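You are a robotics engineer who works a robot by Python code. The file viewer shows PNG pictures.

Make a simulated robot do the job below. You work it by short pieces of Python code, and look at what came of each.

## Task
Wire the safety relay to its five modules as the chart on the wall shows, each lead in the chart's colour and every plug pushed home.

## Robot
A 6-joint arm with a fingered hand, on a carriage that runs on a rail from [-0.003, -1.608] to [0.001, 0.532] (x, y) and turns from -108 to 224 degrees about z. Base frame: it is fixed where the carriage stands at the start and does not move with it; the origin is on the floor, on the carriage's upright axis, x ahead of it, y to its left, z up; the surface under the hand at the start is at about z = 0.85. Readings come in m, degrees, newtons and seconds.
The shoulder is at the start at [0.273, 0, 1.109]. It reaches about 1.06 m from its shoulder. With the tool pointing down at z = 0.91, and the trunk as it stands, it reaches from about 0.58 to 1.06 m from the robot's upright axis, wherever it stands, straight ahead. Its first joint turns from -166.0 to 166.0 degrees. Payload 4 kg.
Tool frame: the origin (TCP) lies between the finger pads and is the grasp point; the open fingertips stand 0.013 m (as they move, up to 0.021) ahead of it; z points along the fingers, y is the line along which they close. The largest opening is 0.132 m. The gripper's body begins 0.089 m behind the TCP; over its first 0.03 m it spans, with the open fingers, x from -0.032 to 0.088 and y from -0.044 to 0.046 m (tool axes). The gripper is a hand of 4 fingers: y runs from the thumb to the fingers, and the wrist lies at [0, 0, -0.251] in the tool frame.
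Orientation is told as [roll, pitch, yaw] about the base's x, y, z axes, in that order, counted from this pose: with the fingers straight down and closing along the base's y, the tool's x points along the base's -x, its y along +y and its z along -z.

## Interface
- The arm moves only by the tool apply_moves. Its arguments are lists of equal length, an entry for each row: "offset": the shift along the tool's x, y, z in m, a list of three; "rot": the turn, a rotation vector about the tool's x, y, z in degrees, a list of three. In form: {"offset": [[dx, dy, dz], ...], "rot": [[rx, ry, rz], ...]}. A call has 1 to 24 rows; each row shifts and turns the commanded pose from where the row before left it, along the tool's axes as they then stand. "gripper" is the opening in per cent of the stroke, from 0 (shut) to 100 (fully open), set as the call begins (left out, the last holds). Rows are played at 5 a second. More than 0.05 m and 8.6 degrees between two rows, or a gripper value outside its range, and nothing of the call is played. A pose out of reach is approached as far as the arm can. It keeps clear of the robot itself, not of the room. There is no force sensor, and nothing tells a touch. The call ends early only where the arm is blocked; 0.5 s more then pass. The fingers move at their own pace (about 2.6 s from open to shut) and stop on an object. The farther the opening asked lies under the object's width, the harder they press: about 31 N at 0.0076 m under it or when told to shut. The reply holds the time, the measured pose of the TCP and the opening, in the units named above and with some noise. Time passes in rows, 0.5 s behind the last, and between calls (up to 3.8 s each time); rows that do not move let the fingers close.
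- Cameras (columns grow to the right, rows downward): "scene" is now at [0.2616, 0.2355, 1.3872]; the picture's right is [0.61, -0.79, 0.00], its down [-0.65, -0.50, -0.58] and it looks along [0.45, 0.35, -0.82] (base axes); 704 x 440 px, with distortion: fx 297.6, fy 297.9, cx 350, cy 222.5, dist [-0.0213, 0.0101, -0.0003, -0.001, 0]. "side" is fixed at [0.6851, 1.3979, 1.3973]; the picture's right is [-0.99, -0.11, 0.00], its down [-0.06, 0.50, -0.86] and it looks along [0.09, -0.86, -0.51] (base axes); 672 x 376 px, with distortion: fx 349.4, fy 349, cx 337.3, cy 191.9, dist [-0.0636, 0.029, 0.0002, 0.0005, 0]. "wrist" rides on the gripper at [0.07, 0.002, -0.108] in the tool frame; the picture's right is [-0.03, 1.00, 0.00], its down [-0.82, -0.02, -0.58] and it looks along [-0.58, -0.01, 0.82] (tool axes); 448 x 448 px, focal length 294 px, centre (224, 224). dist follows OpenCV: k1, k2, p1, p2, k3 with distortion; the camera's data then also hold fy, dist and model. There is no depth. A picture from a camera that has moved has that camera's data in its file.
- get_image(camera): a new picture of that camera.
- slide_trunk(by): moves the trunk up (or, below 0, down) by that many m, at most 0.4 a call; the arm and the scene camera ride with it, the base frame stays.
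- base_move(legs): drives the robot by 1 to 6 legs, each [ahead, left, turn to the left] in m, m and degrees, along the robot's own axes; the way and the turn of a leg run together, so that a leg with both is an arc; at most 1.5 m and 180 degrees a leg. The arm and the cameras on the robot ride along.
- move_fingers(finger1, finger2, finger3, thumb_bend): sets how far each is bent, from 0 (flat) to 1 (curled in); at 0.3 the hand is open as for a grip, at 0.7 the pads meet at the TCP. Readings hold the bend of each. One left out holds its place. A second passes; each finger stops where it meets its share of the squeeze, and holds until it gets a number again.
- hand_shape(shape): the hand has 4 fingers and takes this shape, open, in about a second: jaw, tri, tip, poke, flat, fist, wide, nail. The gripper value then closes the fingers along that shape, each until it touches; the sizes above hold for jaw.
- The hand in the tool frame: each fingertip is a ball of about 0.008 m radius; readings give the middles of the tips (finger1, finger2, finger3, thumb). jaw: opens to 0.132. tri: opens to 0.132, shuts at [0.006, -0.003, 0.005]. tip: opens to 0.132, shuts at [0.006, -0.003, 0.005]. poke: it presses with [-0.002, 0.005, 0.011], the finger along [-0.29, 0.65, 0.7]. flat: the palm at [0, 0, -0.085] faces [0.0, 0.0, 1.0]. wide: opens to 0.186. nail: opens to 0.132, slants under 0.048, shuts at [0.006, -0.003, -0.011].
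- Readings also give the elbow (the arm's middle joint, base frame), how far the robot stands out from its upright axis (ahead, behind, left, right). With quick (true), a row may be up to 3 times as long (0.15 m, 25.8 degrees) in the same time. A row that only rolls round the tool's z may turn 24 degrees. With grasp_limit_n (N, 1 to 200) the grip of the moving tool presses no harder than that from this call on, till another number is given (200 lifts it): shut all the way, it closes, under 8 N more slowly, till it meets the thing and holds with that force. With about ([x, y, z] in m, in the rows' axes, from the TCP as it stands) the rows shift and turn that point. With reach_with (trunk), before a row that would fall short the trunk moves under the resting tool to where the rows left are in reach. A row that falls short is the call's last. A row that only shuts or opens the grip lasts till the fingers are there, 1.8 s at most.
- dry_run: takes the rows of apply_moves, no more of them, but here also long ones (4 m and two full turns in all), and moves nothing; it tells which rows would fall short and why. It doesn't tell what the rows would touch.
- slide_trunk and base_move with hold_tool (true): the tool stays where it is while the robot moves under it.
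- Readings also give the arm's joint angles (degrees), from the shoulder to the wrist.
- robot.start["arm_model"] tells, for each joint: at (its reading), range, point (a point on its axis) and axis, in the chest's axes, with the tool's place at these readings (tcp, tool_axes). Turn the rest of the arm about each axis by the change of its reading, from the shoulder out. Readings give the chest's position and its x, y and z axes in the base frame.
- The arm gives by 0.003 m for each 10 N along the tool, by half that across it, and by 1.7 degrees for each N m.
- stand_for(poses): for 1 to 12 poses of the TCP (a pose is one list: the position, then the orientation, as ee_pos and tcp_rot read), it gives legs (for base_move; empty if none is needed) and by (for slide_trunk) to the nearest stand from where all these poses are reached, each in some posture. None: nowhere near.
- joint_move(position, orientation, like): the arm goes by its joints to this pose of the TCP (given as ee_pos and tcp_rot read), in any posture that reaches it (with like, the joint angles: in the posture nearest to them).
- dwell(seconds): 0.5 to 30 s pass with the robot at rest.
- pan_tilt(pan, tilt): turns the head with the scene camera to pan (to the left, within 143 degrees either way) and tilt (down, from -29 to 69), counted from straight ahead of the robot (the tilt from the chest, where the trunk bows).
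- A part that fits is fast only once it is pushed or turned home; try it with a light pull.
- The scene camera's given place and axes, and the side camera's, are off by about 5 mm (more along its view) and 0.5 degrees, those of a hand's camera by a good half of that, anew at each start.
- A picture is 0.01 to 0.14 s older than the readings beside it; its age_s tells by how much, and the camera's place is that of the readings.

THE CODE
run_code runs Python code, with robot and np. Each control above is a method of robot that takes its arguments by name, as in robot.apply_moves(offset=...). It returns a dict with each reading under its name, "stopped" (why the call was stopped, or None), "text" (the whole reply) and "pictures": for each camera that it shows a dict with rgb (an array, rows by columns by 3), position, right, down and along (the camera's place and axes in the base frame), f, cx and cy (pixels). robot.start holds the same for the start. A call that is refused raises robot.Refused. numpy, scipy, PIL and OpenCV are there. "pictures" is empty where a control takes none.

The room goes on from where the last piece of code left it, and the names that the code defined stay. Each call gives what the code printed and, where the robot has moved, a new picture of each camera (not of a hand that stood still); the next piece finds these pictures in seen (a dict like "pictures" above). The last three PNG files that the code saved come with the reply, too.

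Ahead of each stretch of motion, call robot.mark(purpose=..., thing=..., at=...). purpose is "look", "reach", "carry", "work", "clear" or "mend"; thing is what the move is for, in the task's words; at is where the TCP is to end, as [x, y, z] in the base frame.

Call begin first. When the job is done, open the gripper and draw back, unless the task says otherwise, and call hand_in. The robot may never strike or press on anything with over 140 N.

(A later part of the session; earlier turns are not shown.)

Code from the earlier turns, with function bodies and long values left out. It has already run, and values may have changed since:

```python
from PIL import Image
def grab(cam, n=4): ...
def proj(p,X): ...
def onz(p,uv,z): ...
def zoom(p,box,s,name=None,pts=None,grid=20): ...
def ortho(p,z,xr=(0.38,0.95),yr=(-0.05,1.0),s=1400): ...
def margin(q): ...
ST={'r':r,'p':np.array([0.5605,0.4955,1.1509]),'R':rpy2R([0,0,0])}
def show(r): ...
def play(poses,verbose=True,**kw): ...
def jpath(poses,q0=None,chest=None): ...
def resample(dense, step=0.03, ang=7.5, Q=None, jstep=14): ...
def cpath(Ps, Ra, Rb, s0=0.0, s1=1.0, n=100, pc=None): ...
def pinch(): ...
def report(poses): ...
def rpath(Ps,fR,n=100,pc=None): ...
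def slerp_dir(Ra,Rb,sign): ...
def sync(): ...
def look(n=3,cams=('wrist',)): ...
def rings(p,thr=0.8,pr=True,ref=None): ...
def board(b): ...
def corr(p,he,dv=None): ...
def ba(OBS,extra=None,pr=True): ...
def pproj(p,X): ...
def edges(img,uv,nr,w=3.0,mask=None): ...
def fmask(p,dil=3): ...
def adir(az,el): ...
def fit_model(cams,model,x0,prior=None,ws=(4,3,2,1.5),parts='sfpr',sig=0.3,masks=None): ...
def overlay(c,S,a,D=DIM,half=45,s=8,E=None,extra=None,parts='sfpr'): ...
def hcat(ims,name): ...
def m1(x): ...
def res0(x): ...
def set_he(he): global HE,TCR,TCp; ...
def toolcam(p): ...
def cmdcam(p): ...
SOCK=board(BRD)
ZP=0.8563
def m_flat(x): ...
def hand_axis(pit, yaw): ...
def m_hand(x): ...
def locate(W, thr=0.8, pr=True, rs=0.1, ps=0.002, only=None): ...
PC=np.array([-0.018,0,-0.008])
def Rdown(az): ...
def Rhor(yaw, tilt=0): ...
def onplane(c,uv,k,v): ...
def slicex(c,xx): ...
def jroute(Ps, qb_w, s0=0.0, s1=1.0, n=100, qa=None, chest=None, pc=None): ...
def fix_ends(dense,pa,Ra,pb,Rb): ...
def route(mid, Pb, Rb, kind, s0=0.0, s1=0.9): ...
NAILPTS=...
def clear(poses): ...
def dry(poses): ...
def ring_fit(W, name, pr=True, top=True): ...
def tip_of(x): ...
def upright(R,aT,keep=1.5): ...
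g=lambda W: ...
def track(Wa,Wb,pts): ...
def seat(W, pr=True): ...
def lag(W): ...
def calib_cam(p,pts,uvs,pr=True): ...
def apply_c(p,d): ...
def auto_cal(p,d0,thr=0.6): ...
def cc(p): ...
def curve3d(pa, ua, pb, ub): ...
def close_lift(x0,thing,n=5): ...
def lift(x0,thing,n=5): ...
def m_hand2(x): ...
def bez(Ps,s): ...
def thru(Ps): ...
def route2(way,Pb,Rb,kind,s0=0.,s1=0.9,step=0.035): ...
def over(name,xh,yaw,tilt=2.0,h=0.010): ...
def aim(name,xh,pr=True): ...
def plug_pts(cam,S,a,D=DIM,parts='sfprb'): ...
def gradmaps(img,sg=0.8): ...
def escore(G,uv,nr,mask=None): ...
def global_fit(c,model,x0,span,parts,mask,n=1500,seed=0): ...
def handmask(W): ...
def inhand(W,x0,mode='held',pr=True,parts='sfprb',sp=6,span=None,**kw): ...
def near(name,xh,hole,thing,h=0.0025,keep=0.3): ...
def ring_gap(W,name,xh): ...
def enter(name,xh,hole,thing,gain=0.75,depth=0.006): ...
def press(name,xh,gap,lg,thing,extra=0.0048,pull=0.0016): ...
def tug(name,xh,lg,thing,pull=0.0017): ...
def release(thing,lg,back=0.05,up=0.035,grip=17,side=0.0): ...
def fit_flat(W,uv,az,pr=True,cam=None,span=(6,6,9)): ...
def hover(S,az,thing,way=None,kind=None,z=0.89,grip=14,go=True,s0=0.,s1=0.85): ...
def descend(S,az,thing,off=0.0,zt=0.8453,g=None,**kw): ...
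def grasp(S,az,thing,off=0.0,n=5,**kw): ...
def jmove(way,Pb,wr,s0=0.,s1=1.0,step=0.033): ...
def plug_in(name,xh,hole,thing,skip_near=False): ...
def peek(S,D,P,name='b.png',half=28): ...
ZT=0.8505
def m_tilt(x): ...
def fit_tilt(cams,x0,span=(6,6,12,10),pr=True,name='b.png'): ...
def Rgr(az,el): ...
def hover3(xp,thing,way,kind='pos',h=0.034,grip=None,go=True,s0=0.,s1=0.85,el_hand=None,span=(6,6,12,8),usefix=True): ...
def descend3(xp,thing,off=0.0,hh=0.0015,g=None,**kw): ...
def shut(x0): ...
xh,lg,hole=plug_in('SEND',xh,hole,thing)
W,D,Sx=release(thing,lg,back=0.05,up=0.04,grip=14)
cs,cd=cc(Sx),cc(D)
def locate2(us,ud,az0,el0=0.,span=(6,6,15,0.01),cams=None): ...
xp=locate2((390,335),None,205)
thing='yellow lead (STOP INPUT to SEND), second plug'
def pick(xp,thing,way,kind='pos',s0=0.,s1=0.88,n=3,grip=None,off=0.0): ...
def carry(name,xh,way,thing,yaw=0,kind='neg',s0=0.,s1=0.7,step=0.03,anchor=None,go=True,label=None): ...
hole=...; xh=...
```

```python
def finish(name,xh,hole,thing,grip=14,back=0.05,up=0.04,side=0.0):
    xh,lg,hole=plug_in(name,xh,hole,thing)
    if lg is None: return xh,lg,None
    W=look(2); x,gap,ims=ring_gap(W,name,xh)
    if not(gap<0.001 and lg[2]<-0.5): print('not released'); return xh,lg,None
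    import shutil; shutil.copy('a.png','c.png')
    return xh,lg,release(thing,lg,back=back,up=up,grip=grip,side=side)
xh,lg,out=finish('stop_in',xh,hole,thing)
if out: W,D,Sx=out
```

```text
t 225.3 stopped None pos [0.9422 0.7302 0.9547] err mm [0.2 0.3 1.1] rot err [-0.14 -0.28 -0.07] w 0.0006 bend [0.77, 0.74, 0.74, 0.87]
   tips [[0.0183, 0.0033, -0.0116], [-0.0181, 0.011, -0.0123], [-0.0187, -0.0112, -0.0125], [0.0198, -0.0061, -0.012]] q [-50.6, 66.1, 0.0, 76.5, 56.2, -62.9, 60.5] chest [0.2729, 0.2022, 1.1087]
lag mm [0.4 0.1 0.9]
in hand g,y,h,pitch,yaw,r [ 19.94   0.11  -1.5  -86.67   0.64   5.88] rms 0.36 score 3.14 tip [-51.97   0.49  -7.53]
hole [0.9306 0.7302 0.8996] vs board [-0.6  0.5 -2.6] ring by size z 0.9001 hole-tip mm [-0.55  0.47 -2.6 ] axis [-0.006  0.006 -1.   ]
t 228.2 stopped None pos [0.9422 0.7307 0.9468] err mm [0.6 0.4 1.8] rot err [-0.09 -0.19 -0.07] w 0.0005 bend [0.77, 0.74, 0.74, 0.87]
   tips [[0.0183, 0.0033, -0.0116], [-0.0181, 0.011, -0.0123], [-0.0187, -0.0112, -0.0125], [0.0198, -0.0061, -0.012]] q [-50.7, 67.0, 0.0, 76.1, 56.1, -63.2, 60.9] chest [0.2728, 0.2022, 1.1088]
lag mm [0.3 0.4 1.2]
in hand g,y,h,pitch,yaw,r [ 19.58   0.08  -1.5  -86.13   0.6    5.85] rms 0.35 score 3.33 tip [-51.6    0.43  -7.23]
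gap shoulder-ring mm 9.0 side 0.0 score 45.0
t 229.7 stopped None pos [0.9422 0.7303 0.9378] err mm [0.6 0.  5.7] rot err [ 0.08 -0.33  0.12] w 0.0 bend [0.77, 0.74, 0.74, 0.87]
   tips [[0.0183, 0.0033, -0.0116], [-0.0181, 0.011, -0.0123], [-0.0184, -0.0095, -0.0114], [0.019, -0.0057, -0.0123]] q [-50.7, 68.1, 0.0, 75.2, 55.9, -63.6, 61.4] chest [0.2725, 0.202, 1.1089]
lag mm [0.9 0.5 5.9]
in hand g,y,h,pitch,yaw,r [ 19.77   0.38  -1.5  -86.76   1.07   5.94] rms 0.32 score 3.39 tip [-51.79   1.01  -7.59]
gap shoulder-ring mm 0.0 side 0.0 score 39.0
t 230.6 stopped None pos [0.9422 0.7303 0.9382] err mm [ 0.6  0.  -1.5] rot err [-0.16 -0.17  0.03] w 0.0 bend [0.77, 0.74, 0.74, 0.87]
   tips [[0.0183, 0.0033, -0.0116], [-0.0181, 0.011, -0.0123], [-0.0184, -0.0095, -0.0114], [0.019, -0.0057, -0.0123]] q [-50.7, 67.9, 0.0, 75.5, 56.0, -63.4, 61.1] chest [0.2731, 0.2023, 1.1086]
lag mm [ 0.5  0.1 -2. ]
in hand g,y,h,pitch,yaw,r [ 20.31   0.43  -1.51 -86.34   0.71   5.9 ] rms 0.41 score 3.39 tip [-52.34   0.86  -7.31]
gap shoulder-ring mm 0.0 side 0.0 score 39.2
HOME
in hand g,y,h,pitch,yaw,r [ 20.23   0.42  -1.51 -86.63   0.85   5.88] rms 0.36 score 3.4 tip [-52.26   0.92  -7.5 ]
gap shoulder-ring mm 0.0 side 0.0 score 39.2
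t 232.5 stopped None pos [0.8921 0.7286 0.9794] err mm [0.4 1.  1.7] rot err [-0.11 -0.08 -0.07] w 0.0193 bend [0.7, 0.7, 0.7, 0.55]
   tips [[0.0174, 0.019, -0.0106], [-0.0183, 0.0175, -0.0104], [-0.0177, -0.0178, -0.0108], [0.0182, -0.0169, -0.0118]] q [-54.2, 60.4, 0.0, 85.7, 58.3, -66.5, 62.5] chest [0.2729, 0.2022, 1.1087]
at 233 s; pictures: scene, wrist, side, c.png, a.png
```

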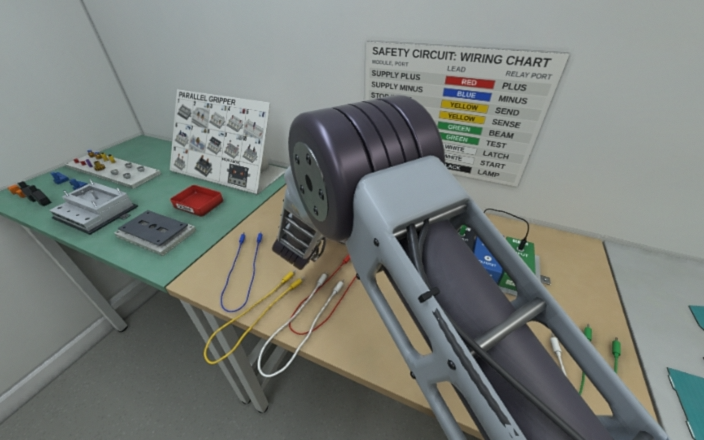

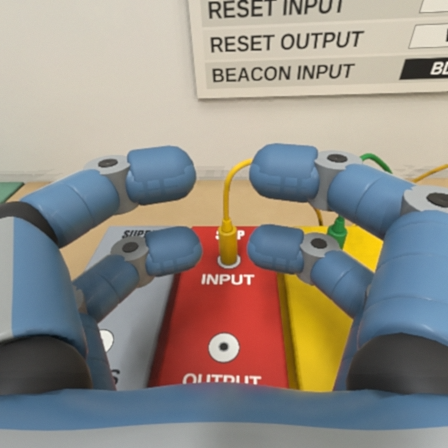

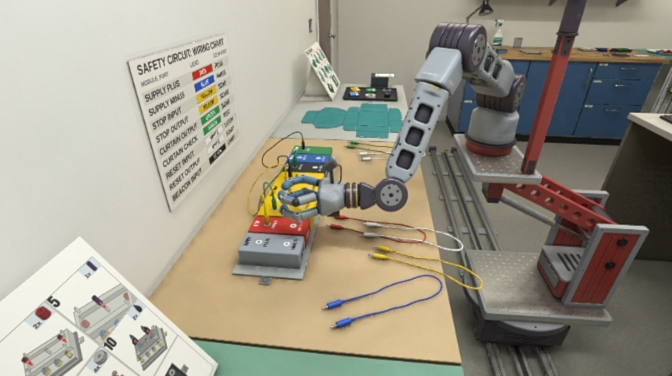

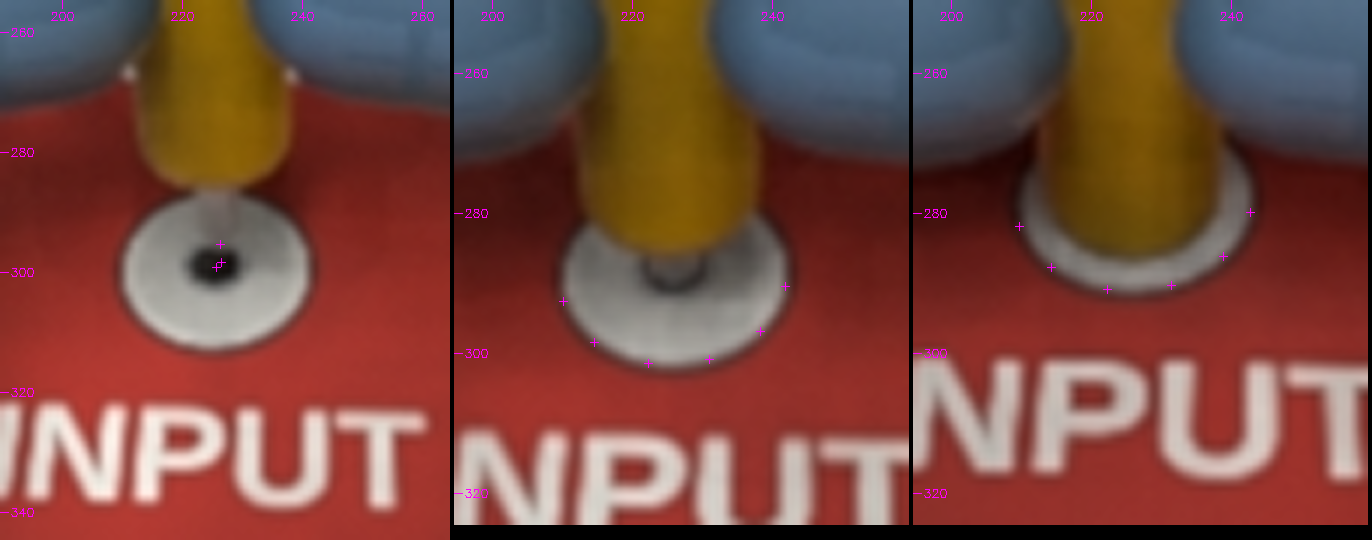

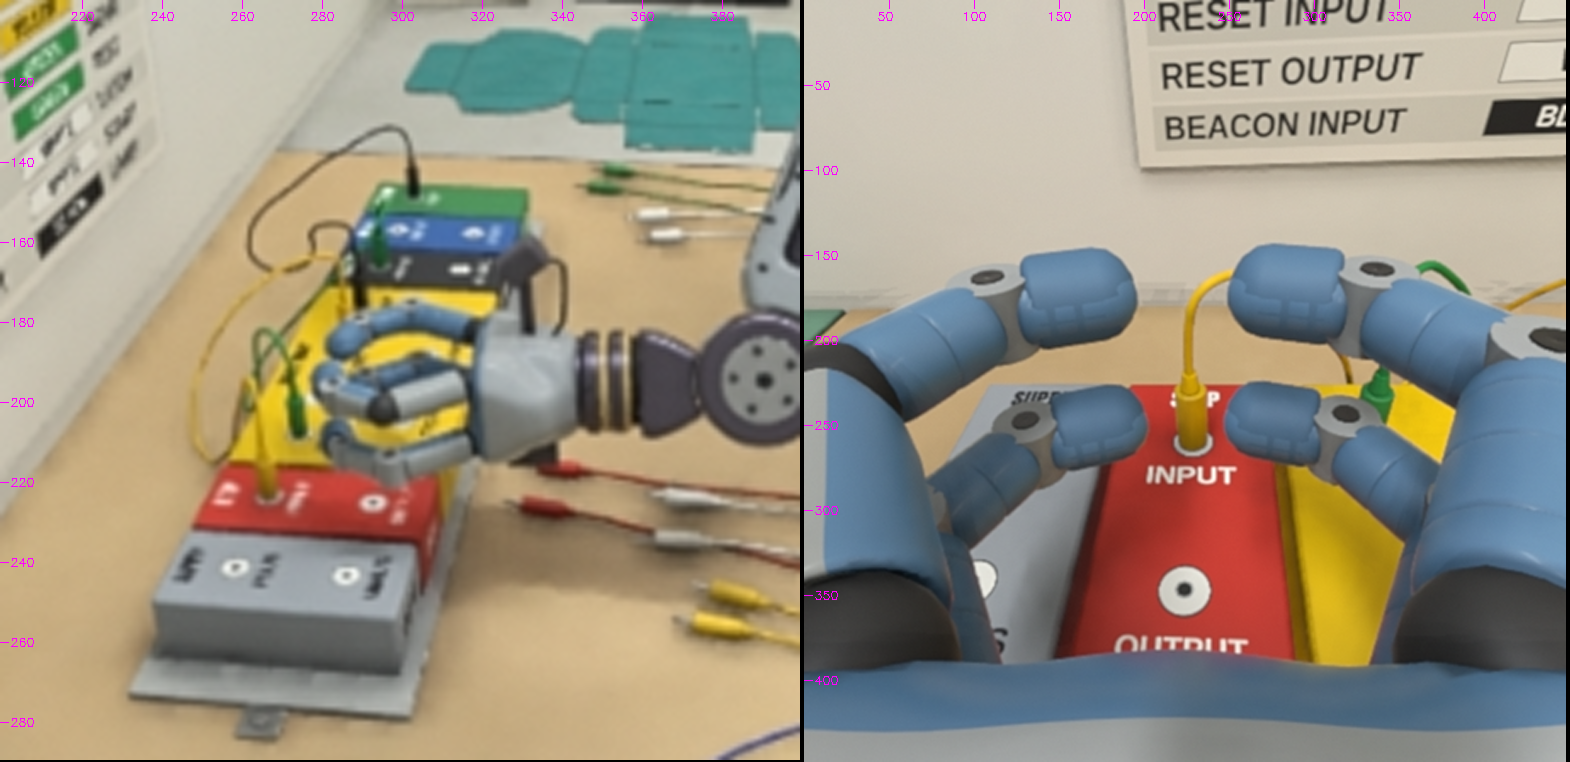

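```python
cs,cd=cc(Sx),cc(D)
Image.fromarray(ortho(cs,0.856,(0.42,0.84),(0.55,1.02),2600)).save('a.png')
xp=fit_tilt([cs,cd],[695,643,-3,0],span=(6,6,8,0.01),name='b.png')
```

```text
plug x,y,az,el [693.16 643.34  -5.47   0.  ] score 4.45
at 233 s; pictures: a.png, b.png
```

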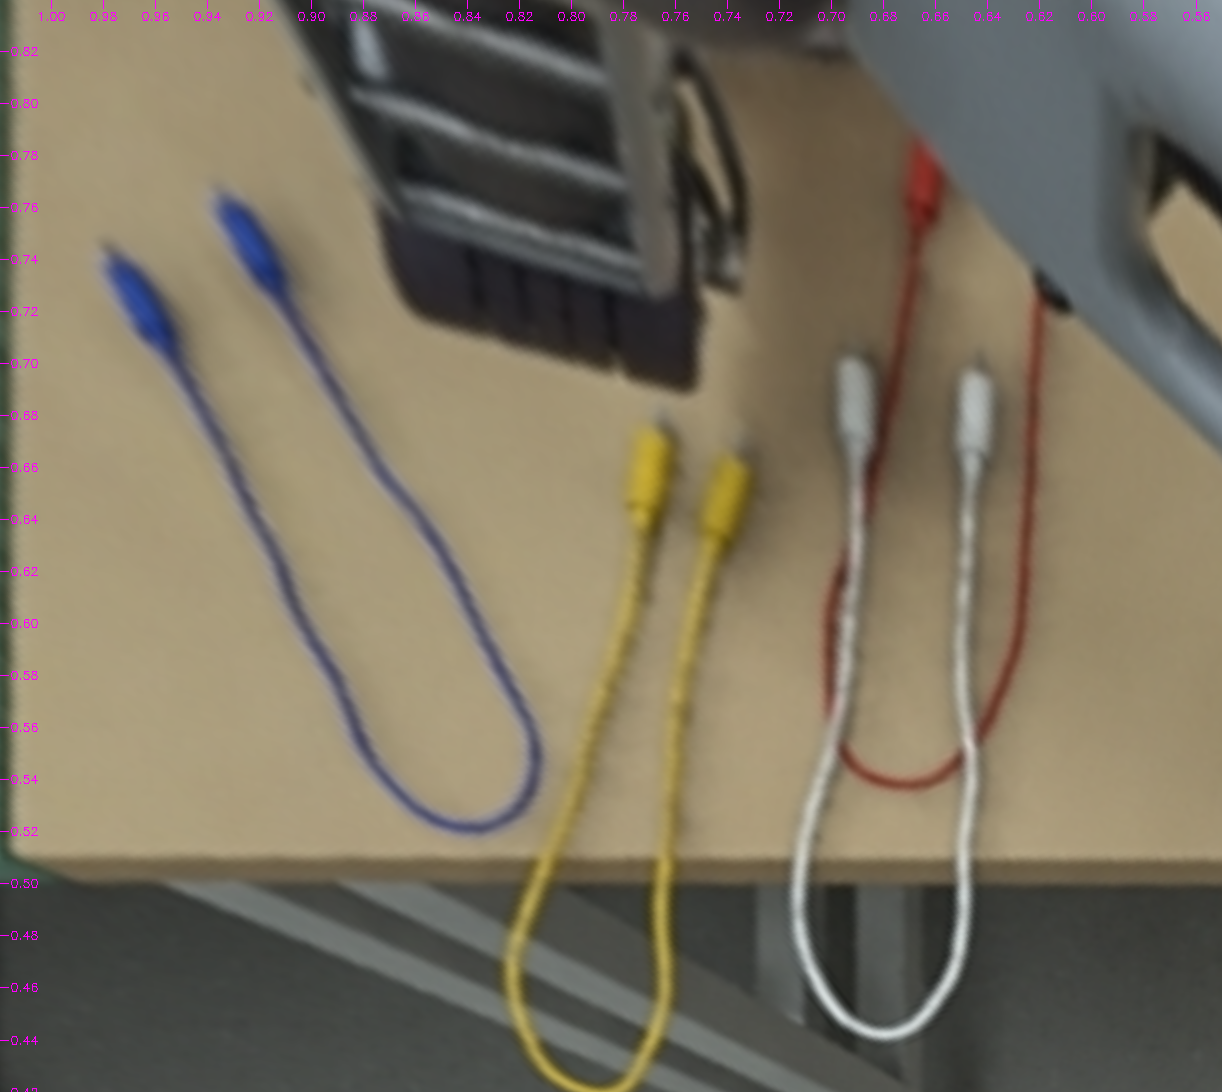

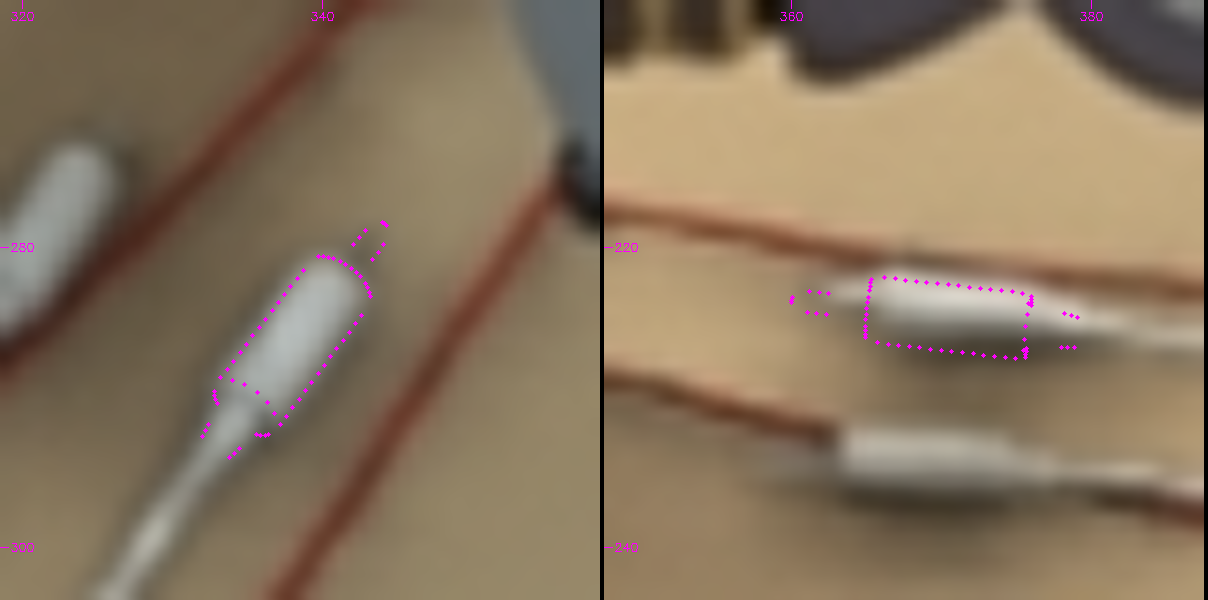

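```python
thing='white lead (RESET INPUT to LATCH), first plug'
S,a,_=m_tilt(xp)
poses=hover(S,xp[2],thing,way=[[0.81,0.70,0.985],[0.71,0.655,0.96]],kind='pos',go=False,s1=0.88)
Q,E=jpath(poses); print(Q[::3].round(0))
if E.max()<1e-3: W,S,az=hover(S,xp[2],thing,way=[[0.81,0.70,0.985],[0.71,0.655,0.96]],kind='pos',s1=0.88,grip=11.5)
```

```text
24 rows; max ik err 1e-05 min margin 37.4 min|j6| 0.2 max dq [1. 4. 0. 4. 4. 5. 6.] q end [-49.  42.   0.  98.  -0.  40. -35.]
  wrist x 0.628 0.667 z min 1.003 j1 min -54.0
  clearance mm [ 25  30  35  41  46  52  82  85 111 111 111 111 111 110 109 106 101  96  90  82  75  68  46  35] x max 0.889
[[-54.  59.   0.  88.  57. -64.  61.]
 [-52.  49.   0.  99.  49. -49.  47.]
 [-49.  41.   0. 106.  40. -32.  32.]
 [-47.  35.   0. 109.  32. -16.  18.]
 [-46.  32.   0. 109.  22.  -0.   5.]
 [-45.  32.   0. 107.  15.  15. -10.]
 [-46.  35.   0. 102.   8.  30. -23.]
 [-48.  40.   0.  96.   0.  44. -36.]]
24 rows; max ik err 1e-05 min margin 37.4 min|j6| 0.2 max dq [1. 4. 0. 4. 4. 5. 6.] q end [-49.  42.   0.  98.  -0.  40. -35.]
  wrist x 0.628 0.667 z min 1.003 j1 min -54.0
  clearance mm [ 25  30  35  41  46  52  82  85 111 111 111 111 111 110 109 106 101  96  90  82  75  68  46  35] x max 0.889
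t 237.8 stopped None pos [0.6542 0.6474 0.8823] err mm [-0.6  0.4  0.3] rot err [-0.03 -0.3  -0.03] w 0.0142 bend [0.71, 0.71, 0.71, 0.55]
   tips [[0.0178, 0.0143, -0.0108], [-0.0177, 0.015, -0.0119], [-0.0182, -0.0161, -0.0114], [0.018, -0.0157, -0.0108]] q [-49.3, 42.2, 0.0, 98.0, -0.2, 39.7, -34.9] chest [0.2729, 0.2022, 1.1088]
flat [692.15 642.6   -5.18] rms 0.63 score 3.58
at 238 s; pictures: scene, wrist, side, a.png
```

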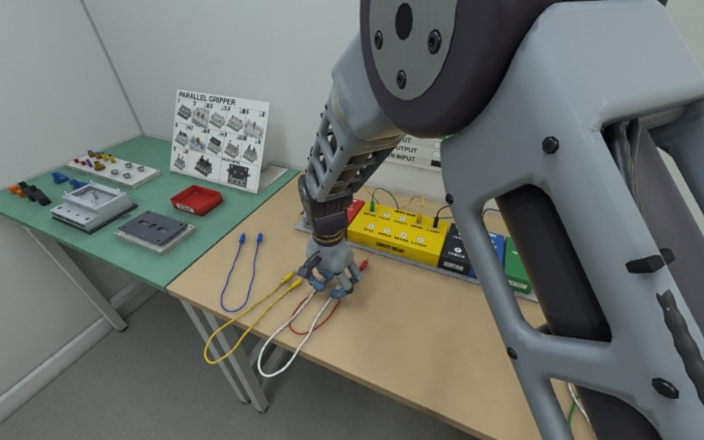

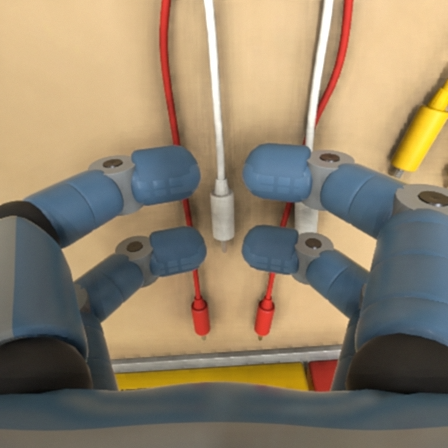

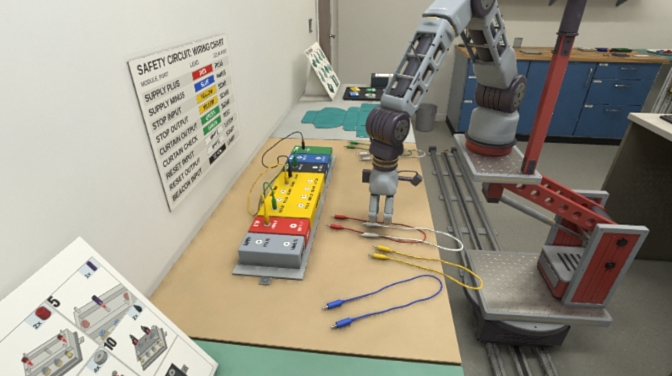

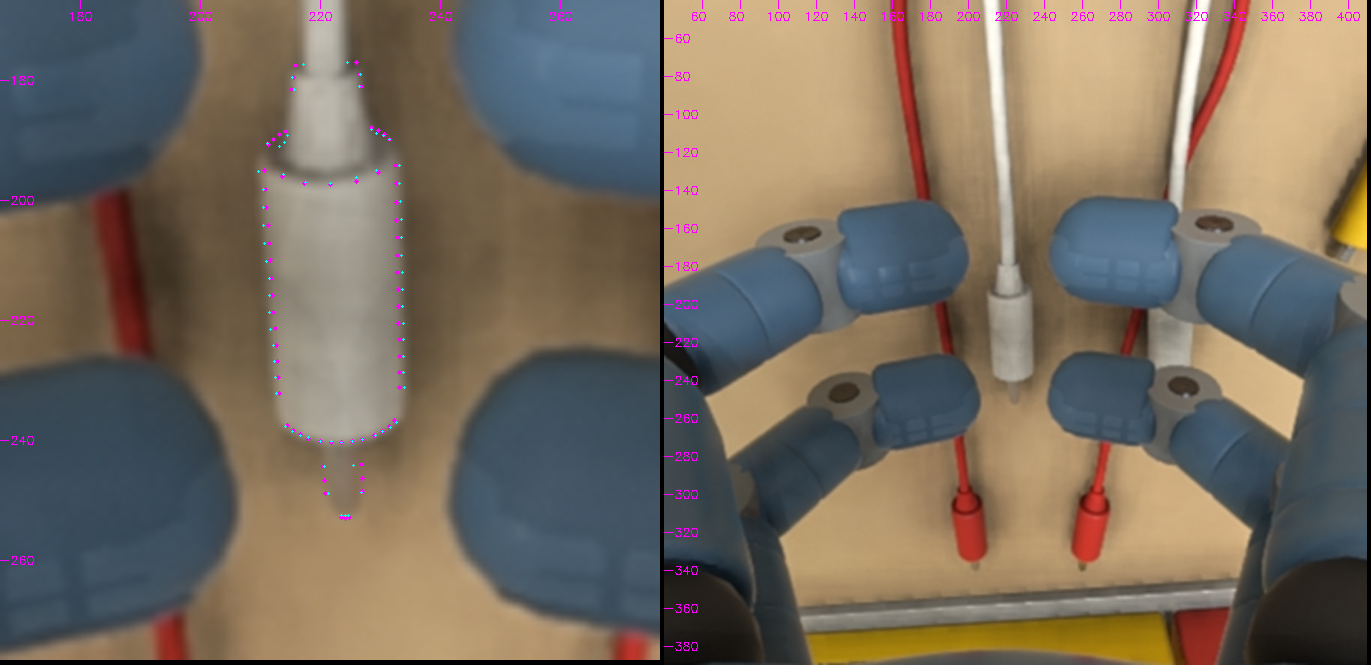

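```python
W,xh,ok=grasp(S,az,thing,n=3)
zoom(W,(40,40,410,390),2.2,'b.png')
```

```text
t 239.4 stopped None pos [0.6545 0.646  0.8473] err mm [ 0.7 -0.1  2. ] rot err [-0.03 -0.3  -0.42] w 0.0144 bend [0.71, 0.71, 0.71, 0.55]
   tips [[0.0178, 0.0143, -0.0108], [-0.0177, 0.015, -0.0119], [-0.0182, -0.0161, -0.0114], [0.018, -0.0157, -0.0108]] q [-49.3, 45.5, 0.0, 98.1, -0.3, 36.3, -34.8] chest [0.2728, 0.2021, 1.1088]
lag mm [0.3 0.8 1.9]
in hand g,y,h,pitch,yaw,r [ 18.26  -0.21  -1.39 -89.71   0.56   6.04] rms 0.53 score 3.81 tip [-50.26   0.11  -9.22]
t 240.8 stopped None pos [0.6546 0.6462 0.8469] err mm [0.8 0.1 1.6] rot err [-0.03 -0.3  -0.42] w 0.0044 bend [0.75, 0.73, 0.72, 0.6]
   tips [[0.017, 0.0058, -0.0113], [-0.0181, 0.0125, -0.0109], [-0.0178, -0.0128, -0.0123], [0.0182, -0.0087, -0.0115]] q [-49.2, 45.6, 0.0, 98.0, -0.2, 36.3, -34.9] chest [0.2728, 0.2022, 1.1088]
in hand g,y,h,pitch,yaw,r [ 18.75  -0.48  -1.38 -90.29   2.11   5.83] rms 0.53 score 3.09 tip [-50.72   0.73  -9.55]
front gap 25.3 [[0.017, 0.0058, -0.0113], [-0.0181, 0.0125, -0.0109], [-0.0178, -0.0128, -0.0123], [0.0182, -0.0087, -0.0115]]
t 242.1 stopped None pos [0.6539 0.6473 0.8717] err mm [0.1 1.2 2.4] rot err [ 0.07 -0.31 -0.42] w 0.0032 bend [0.75, 0.73, 0.73, 0.86]
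   tips [[0.017, 0.0058, -0.0113], [-0.0187, 0.0109, -0.0114], [-0.0171, -0.0115, -0.0121], [0.0181, -0.0079, -0.0111]] q [-49.3, 43.3, 0.0, 98.1, -0.2, 38.4, -34.9] chest [0.2728, 0.2023, 1.1088]
in hand g,y,h,pitch,yaw,r [ 18.72  -0.46  -1.38 -90.08   1.94   5.87] rms 0.37 score 2.62 tip [-50.69   0.65  -9.42]
front gap 22.4
held
at 242 s; pictures: scene, wrist, side, a.png, b.png
```

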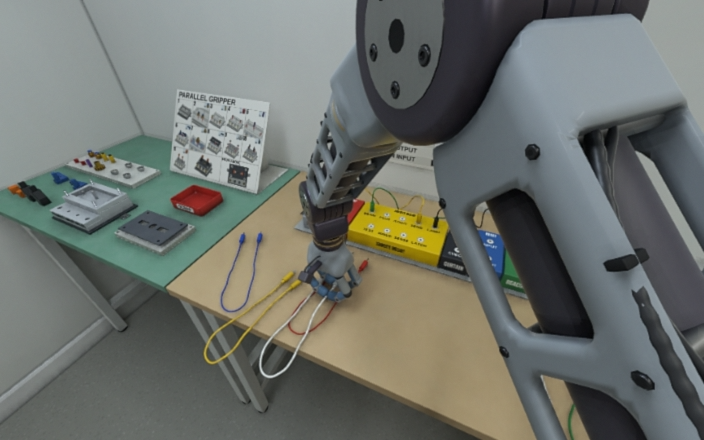

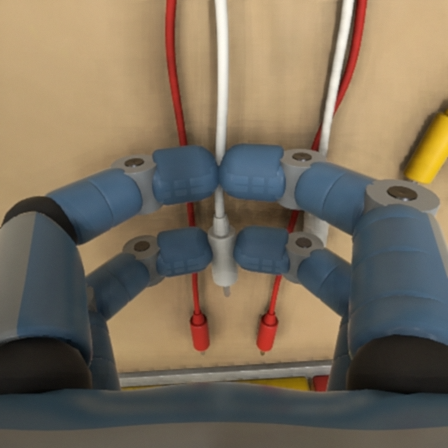

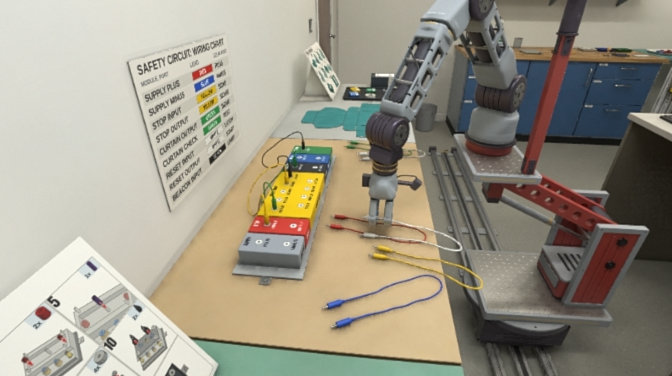

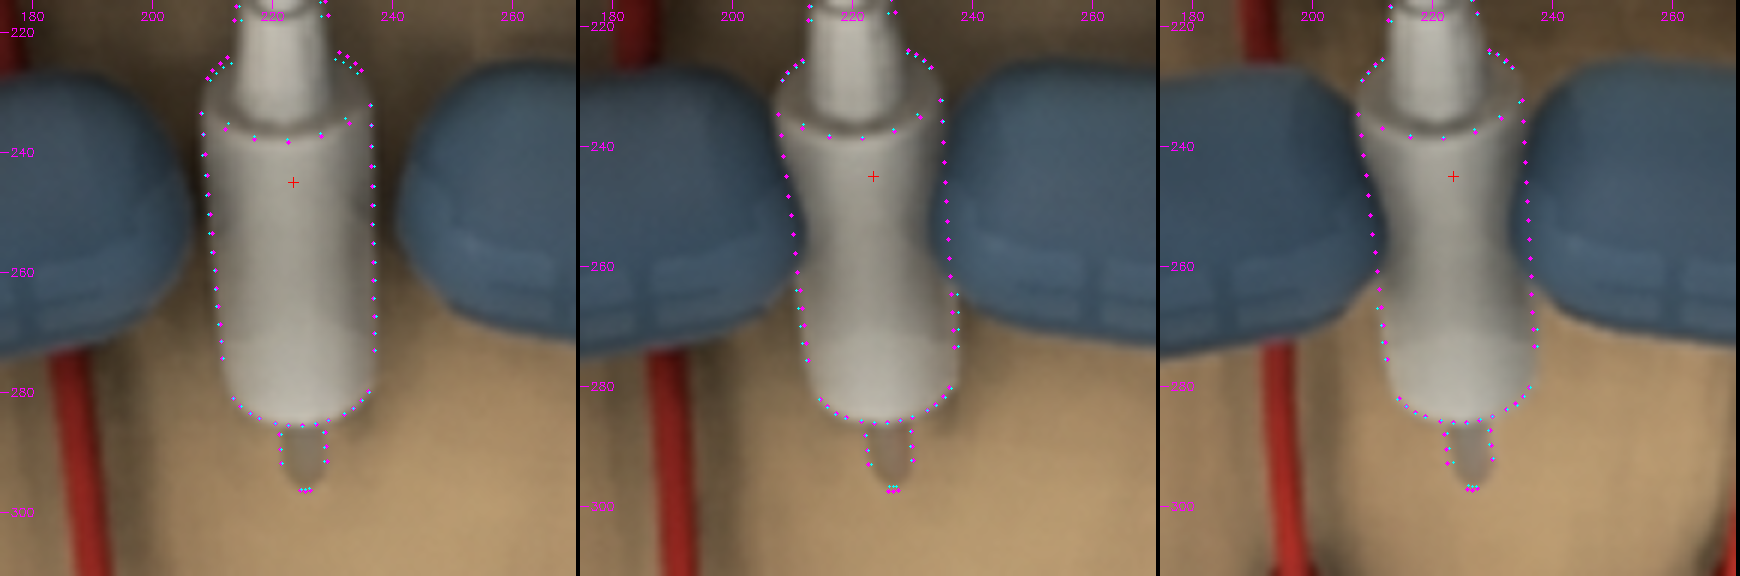

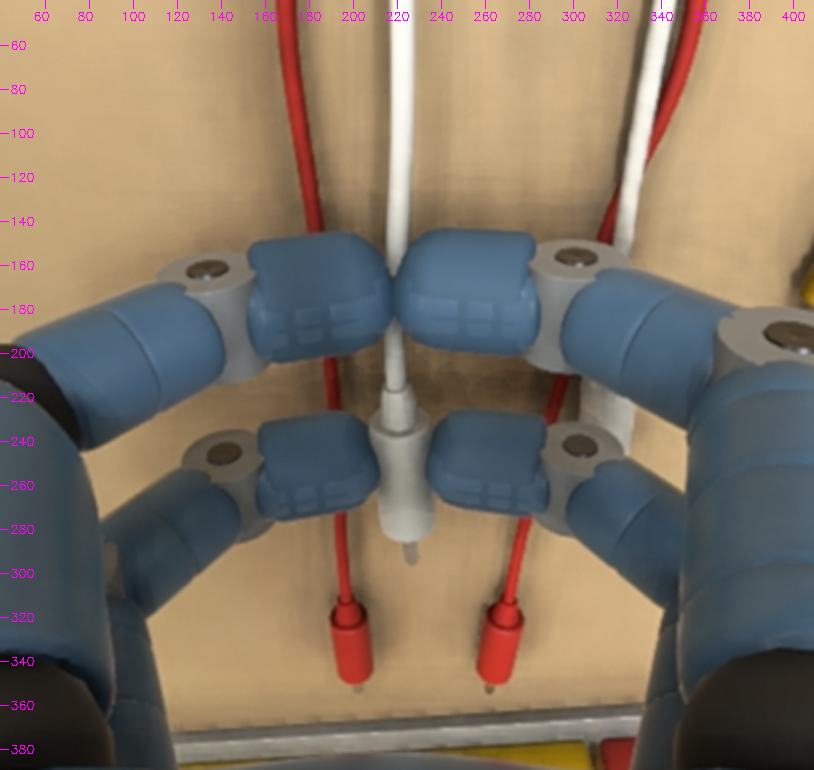

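```python
up_=jmove([[0.672,0.655,0.98],[0.665,0.66,1.15],[0.655,0.645,1.30],[0.64,0.57,1.372],[0.625,0.42,1.378]],[0.615,0.275,1.362],[0,50,10],step=0.031); Q=report(up_); dry(up_); print(Q[::3].round(0)); print(up_[-1][1].round(2))
print(np.array([p+R@np.array([0.045,0,-0.01]) for p,R in up_[::2]]).round(3))
```

```text
29 rows; max ik err 0.0 min margin 27.8 min|j6| 38.6 max dq [4. 3. 0. 2. 0. 0. 2.] q end [-15. -31.   0. 119.  -0.  50.  10.]
  wrist x 0.456 0.651 z min 1.134 j1 min -51.0
every row is in reach
[[-49.  42.   0.  99.  -0.  39. -35.]
 [-50.  32.   0. 101.  -0.  40. -30.]
 [-50.  23.   0. 101.  -0.  41. -25.]
 [-51.  15.   0. 100.  -0.  42. -20.]
 [-51.   8.   0.  98.  -0.  44. -15.]
 [-50.  -0.   0.  98.  -0.  45. -10.]
 [-45. -10.   0. 103.  -0.  46.  -5.]
 [-38. -19.   0. 109.  -0.  47.  -0.]
 [-28. -26.   0. 115.  -0.  49.   5.]
 [-16. -31.   0. 119.  -0.  50.   9.]]
[[-0.13  0.75  0.65]
 [ 0.98  0.02  0.17]
 [ 0.12  0.66 -0.74]]
[[0.609 0.652 0.892]
 [0.61  0.662 0.95 ]
 [0.61  0.669 1.008]
 [0.608 0.674 1.066]
 [0.606 0.679 1.125]
 [0.605 0.684 1.184]
 [0.603 0.686 1.244]
 [0.599 0.672 1.301]
 [0.593 0.638 1.348]
 [0.588 0.589 1.377]
 [0.587 0.535 1.385]
 [0.589 0.48  1.382]
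 [0.594 0.424 1.377]
 [0.601 0.368 1.373]
 [0.606 0.337 1.371]]
at 242 s; pictures: scene, wrist, side
```

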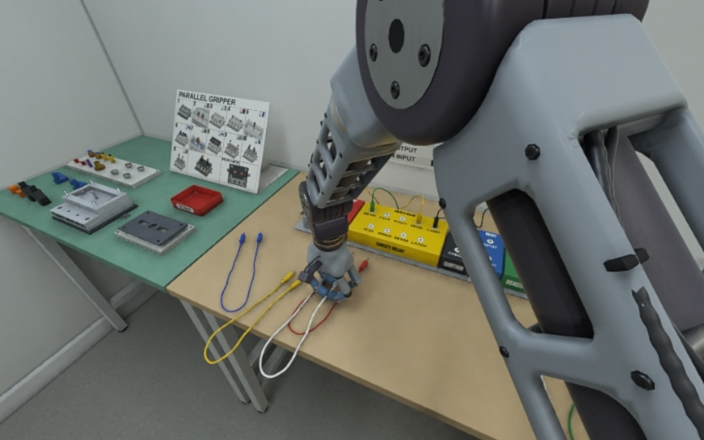

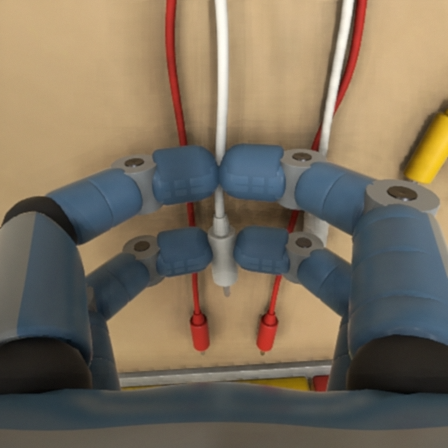

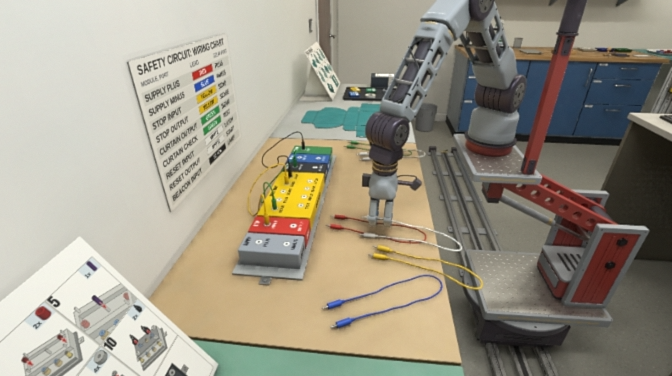

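```python
robot.mark(purpose='carry', thing=thing+': lift the lead clear', at=up_[-1][0].tolist())
play(up_,grasp_limit_n=16)
ims=[]
for i in range(4):
    d=grab('scene',1); ims.append(zoom(d,(380,250,560,440),2))
W=look(2); xh,im=inhand(W,xh); hcat([im]+ims,'a.png')
way=[[0.622,0.282,1.325],[0.668,0.292,1.25],[0.75,0.31,1.145],[0.84,0.33,1.055],[0.905,0.339,0.987]]
poses=carry('res_in',xh,way,thing,yaw=0,s0=0.1,s1=0.88,step=0.026,go=False)
print(np.array([p+R@np.array([0.045,0,-0.01]) for p,R in poses[::2]]).round(3))
```

```text
t 248.9 stopped None pos [0.6195 0.2946 1.3609] err mm [1.6 0.5 2.8] rot err [-0.35 -0.23 -0.04] w 0.0011 bend [0.76, 0.74, 0.73, 0.86]
   tips [[0.0181, 0.005, -0.0118], [-0.0183, 0.0099, -0.0116], [-0.018, -0.0114, -0.0118], [0.0176, -0.0072, -0.0107]] q [-15.2, -31.0, 0.0, 118.9, -0.8, 50.0, 10.8] chest [0.2729, 0.2023, 1.1088]
in hand g,y,h,pitch,yaw,r [ 19.    -0.3   -1.38 -89.91   2.08   5.82] rms 0.41 score 2.58 tip [-50.99   0.9   -9.33]
22 rows; max ik err 1e-05 min margin 4.5 min|j6| 2.0 max dq [1. 7. 0. 4. 1. 9. 5.] q end [-18.  53.   0. 122.  18. -84.  90.]
  wrist x 0.462 0.691 z min 0.965 j1 min -19.0
  clearance mm [477 456 434 409 387 365 344 323 304 284 264 243 222 203 148 112  92  72  52  31  15   7] x max 0.939
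[[-15. -30.   0. 120.  -0.  50.  10.]
 [-15. -25.   0. 127.   2.  39.  17.]
 [-14. -19.   0. 136.   5.  15.  31.]
 [-15.  -8.   0. 141.   9. -10.  46.]
 [-16.   8.   0. 142.  13. -36.  61.]
 [-18.  26.   0. 138.  16. -61.  77.]
 [-19.  45.   0. 128.  19. -83.  90.]
 [-18.  53.   0. 122.  18. -84.  90.]]
[[0.607 0.339 1.36 ]
 [0.623 0.347 1.313]
 [0.661 0.35  1.281]
 [0.7   0.351 1.25 ]
 [0.737 0.35  1.218]
 [0.774 0.348 1.187]
 [0.81  0.346 1.156]
 [0.844 0.344 1.124]
 [0.876 0.34  1.091]
 [0.902 0.337 1.052]
 [0.928 0.337 1.015]]
at 252 s; pictures: scene, wrist, side
```

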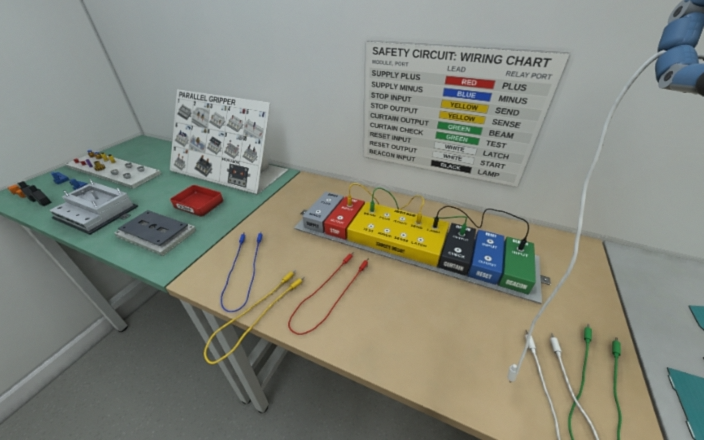

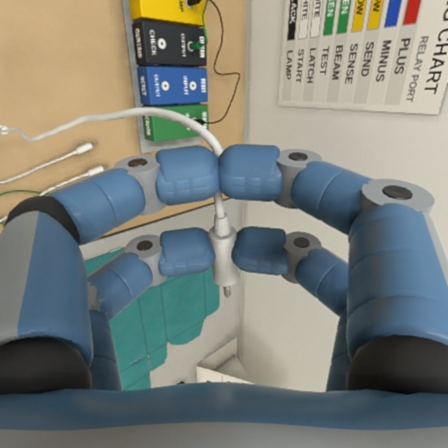

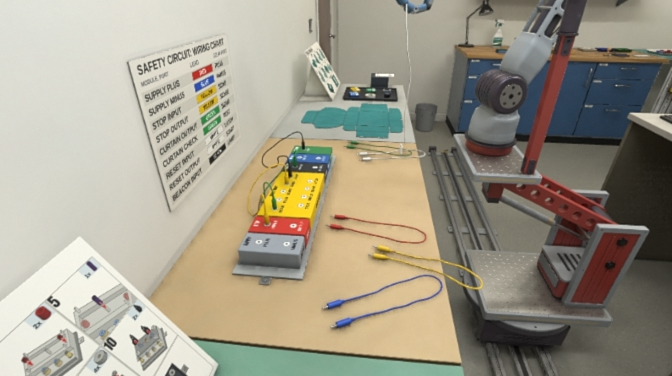

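```python
def swing(n=6,box=(420,280,600,440),col='white'):
    ims=[]
    for i in range(n):
        d=grab('scene',1); ims.append(zoom(d,box,1.8))
    hcat(ims,'s.png')
swing()
```

```text
at 259 s; pictures: s.png
```

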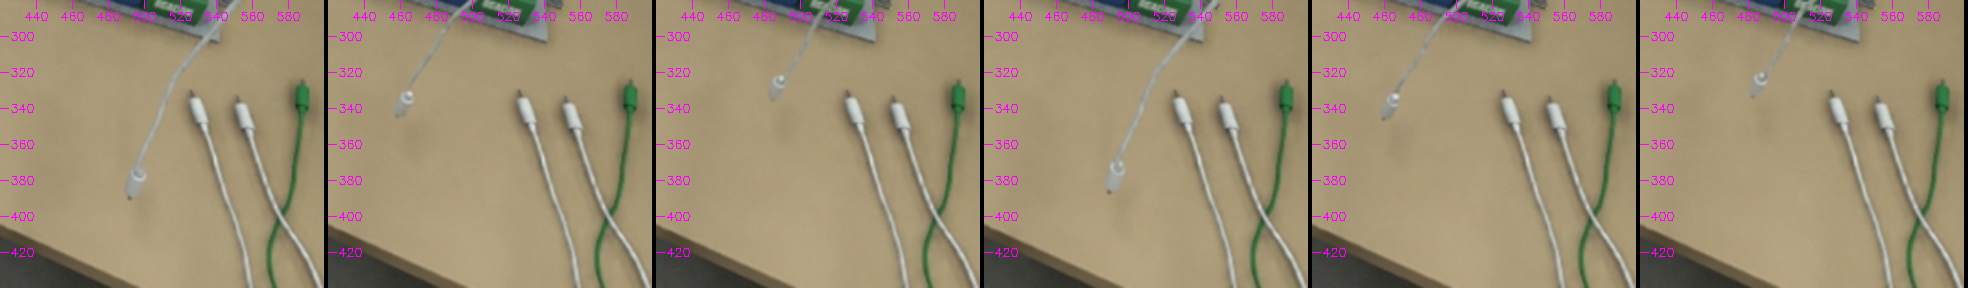

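```python
s_=grab('scene',1); cs1=cc(s_)
P=pinch(); ex=ST['p']+ST['R']@np.array([0.045,0,-0.01]); print(P,ex)
for uv in ((491,389),(458,344),(484,334),(489,386)):
    for z in (0.88,0.90,0.92): print(uv,z,onz(cs1,np.array(uv,float),z)[0].round(3), np.linalg.norm(onz(cs1,np.array(uv,float),z)[0]-ex).round(3))
ims=[]
for i in range(6):
    d=grab('side',1); ims.append(zoom(d,(360,120,430,190),4.5))
hcat(ims,'s.png'); cd1=cc(d)
print(proj(cd1,np.array([[0.615,0.34,z] for z in (0.85,0.87,0.89,0.91)])))
```

```text
[0.615 0.275 1.362] [0.6056 0.3367 1.3708]
(491, 389) 0.88 [0.571 0.306 0.88 ] 0.493
(491, 389) 0.9 [0.56 0.31 0.9 ] 0.474
(491, 389) 0.92 [0.549 0.315 0.92 ] 0.455
(458, 344) 0.88 [0.631 0.369 0.88 ] 0.492
(458, 344) 0.9 [0.617 0.371 0.9  ] 0.472
(458, 344) 0.92 [0.604 0.373 0.92 ] 0.452
(484, 334) 0.88 [0.672 0.326 0.88 ] 0.495
(484, 334) 0.9 [0.657 0.33  0.9  ] 0.474
(484, 334) 0.92 [0.643 0.334 0.92 ] 0.452
(489, 386) 0.88 [0.574 0.309 0.88 ] 0.493
(489, 386) 0.9 [0.563 0.314 0.9  ] 0.473
(489, 386) 0.92 [0.552 0.318 0.92 ] 0.454
[[391.711  174.7779]
 [392.1423 169.5076]
 [392.5795 164.1477]
 [393.0227 158.6964]]
at 266 s; pictures: s.png
```

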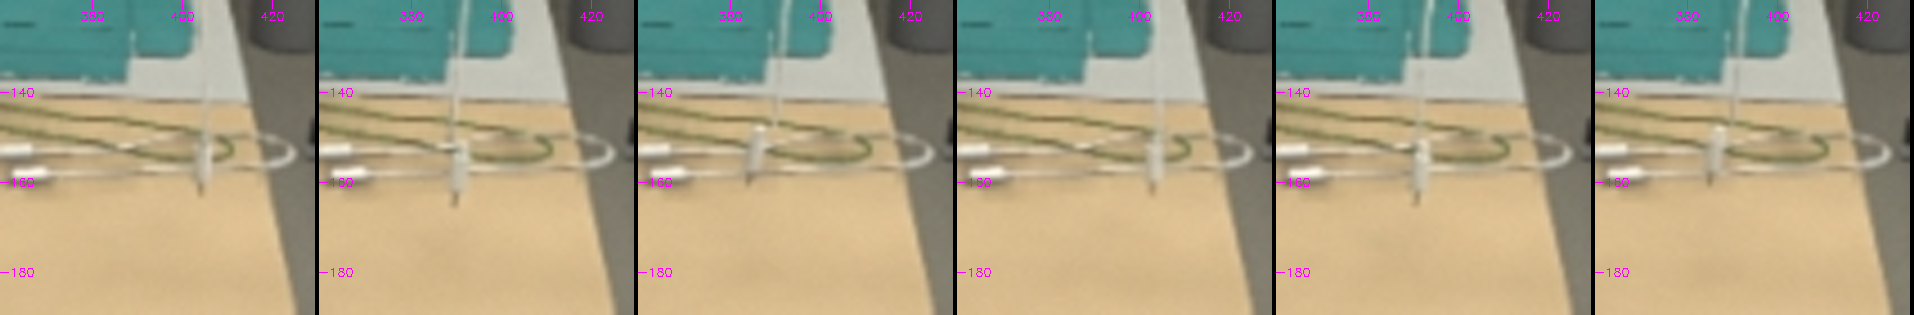

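```python
def lay(name,xh,way,thing,yaw=0,kind='neg',s0=0.03,s1=0.88,step=0.026,go=True,label=None,dirn=(1,0),hang=0.475):
    R0=ST['R'].copy(); p0=ST['p'].copy(); ex=p0+R0@np.array([0.045,0,-0.01]); dz=ZT+hang-ex[2]; d=np.r_[dirn,0]/np.linalg.norm(dirn)
    pre=[(p0+d*f+[0,0,z],R0) for f,z in ((0,dz*0.35),(0.002,dz*0.75),(0.005,dz+0.001),(0.010,dz-0.003),(0.017,dz-0.006),(0.027,dz-0.010))]
    Pb,Rb=over(name,xh,yaw,tilt=0.5,h=0.012)
    ST['p']=pre[-1][0]
    try: print('from',pinch().round(3)); poses,sol=route2(way,Pb,Rb,kind,s0,s1,step=step)
    finally: ST['p']=p0
    poses=pre+poses; Q=report(poses); clear(poses); Q,E=jpath(poses)
    print(np.array([p+R@np.array([0.045,0,-0.01]) for p,R in poses[::3]]).round(3))
    if not go: return poses
    if E.max()>1e-3 or min(margin(q) for q in Q)<3: print('PATH DOUBTFUL, not moved'); return None,xh,None
    robot.mark(purpose='carry', thing=thing+', to '+(label or name), at=poses[-1][0].tolist())
    r=play(poses)
    W,xh,hole,ims=aim(name,xh); hcat(ims,'a.png'); return W,xh,hole
W,xh,hole=lay('res_in',xh,[[0.695,0.292,1.24],[0.765,0.312,1.145],[0.845,0.33,1.055],[0.907,0.339,0.987]],thing,yaw=0,label='RESET INPUT')
```

```text
from [0.642 0.275 1.307]
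26 rows; max ik err 1e-05 min margin 5.6 min|j6| 2.4 max dq [1. 7. 0. 4. 1. 8. 5.] q end [-18.  53.   0. 122.  18. -84.  90.]
  wrist x 0.456 0.691 z min 0.965 j1 min -19.0
  clearance mm [471 453 443 439 436 432 425 404 383 363 342 322 303 283 265 244 223 177 130 111  91  71  51  31  15   7] x max 0.939
[[0.606 0.337 1.355]
 [0.616 0.337 1.322]
 [0.64  0.339 1.307]
 [0.697 0.35  1.264]
 [0.751 0.353 1.219]
 [0.802 0.351 1.171]
 [0.851 0.346 1.123]
 [0.893 0.339 1.071]
 [0.928 0.337 1.015]]
t 272.2 stopped None pos [0.9418 0.3393 0.9649] err mm [-0.1  0.2  2.4] rot err [ 0.26 -0.06 -0.08] w 0.001 bend [0.76, 0.74, 0.73, 0.86]
   tips [[0.0181, 0.005, -0.0118], [-0.0183, 0.0099, -0.0116], [-0.018, -0.0114, -0.0118], [0.0176, -0.0072, -0.0107]] q [-18.1, 52.5, 0.0, 121.2, 18.6, -83.6, 90.2] chest [0.2728, 0.2022, 1.1088]
lag mm [0.9 1.2 1.7]
in hand g,y,h,pitch,yaw,r [ 17.89  -0.22  -1.38 -86.16   1.43   5.8 ] rms 0.39 score 2.87 tip [-49.9    0.57  -7.24]
hole [0.9292 0.339  0.8996] vs board [-1.3 -1.1 -2.6] ring by size z 0.9004 hole-tip mm [ -4.93  -1.35 -13.08] axis [ 0.057  0.011 -0.998]
at 274 s; pictures: scene, wrist, side, a.png
```

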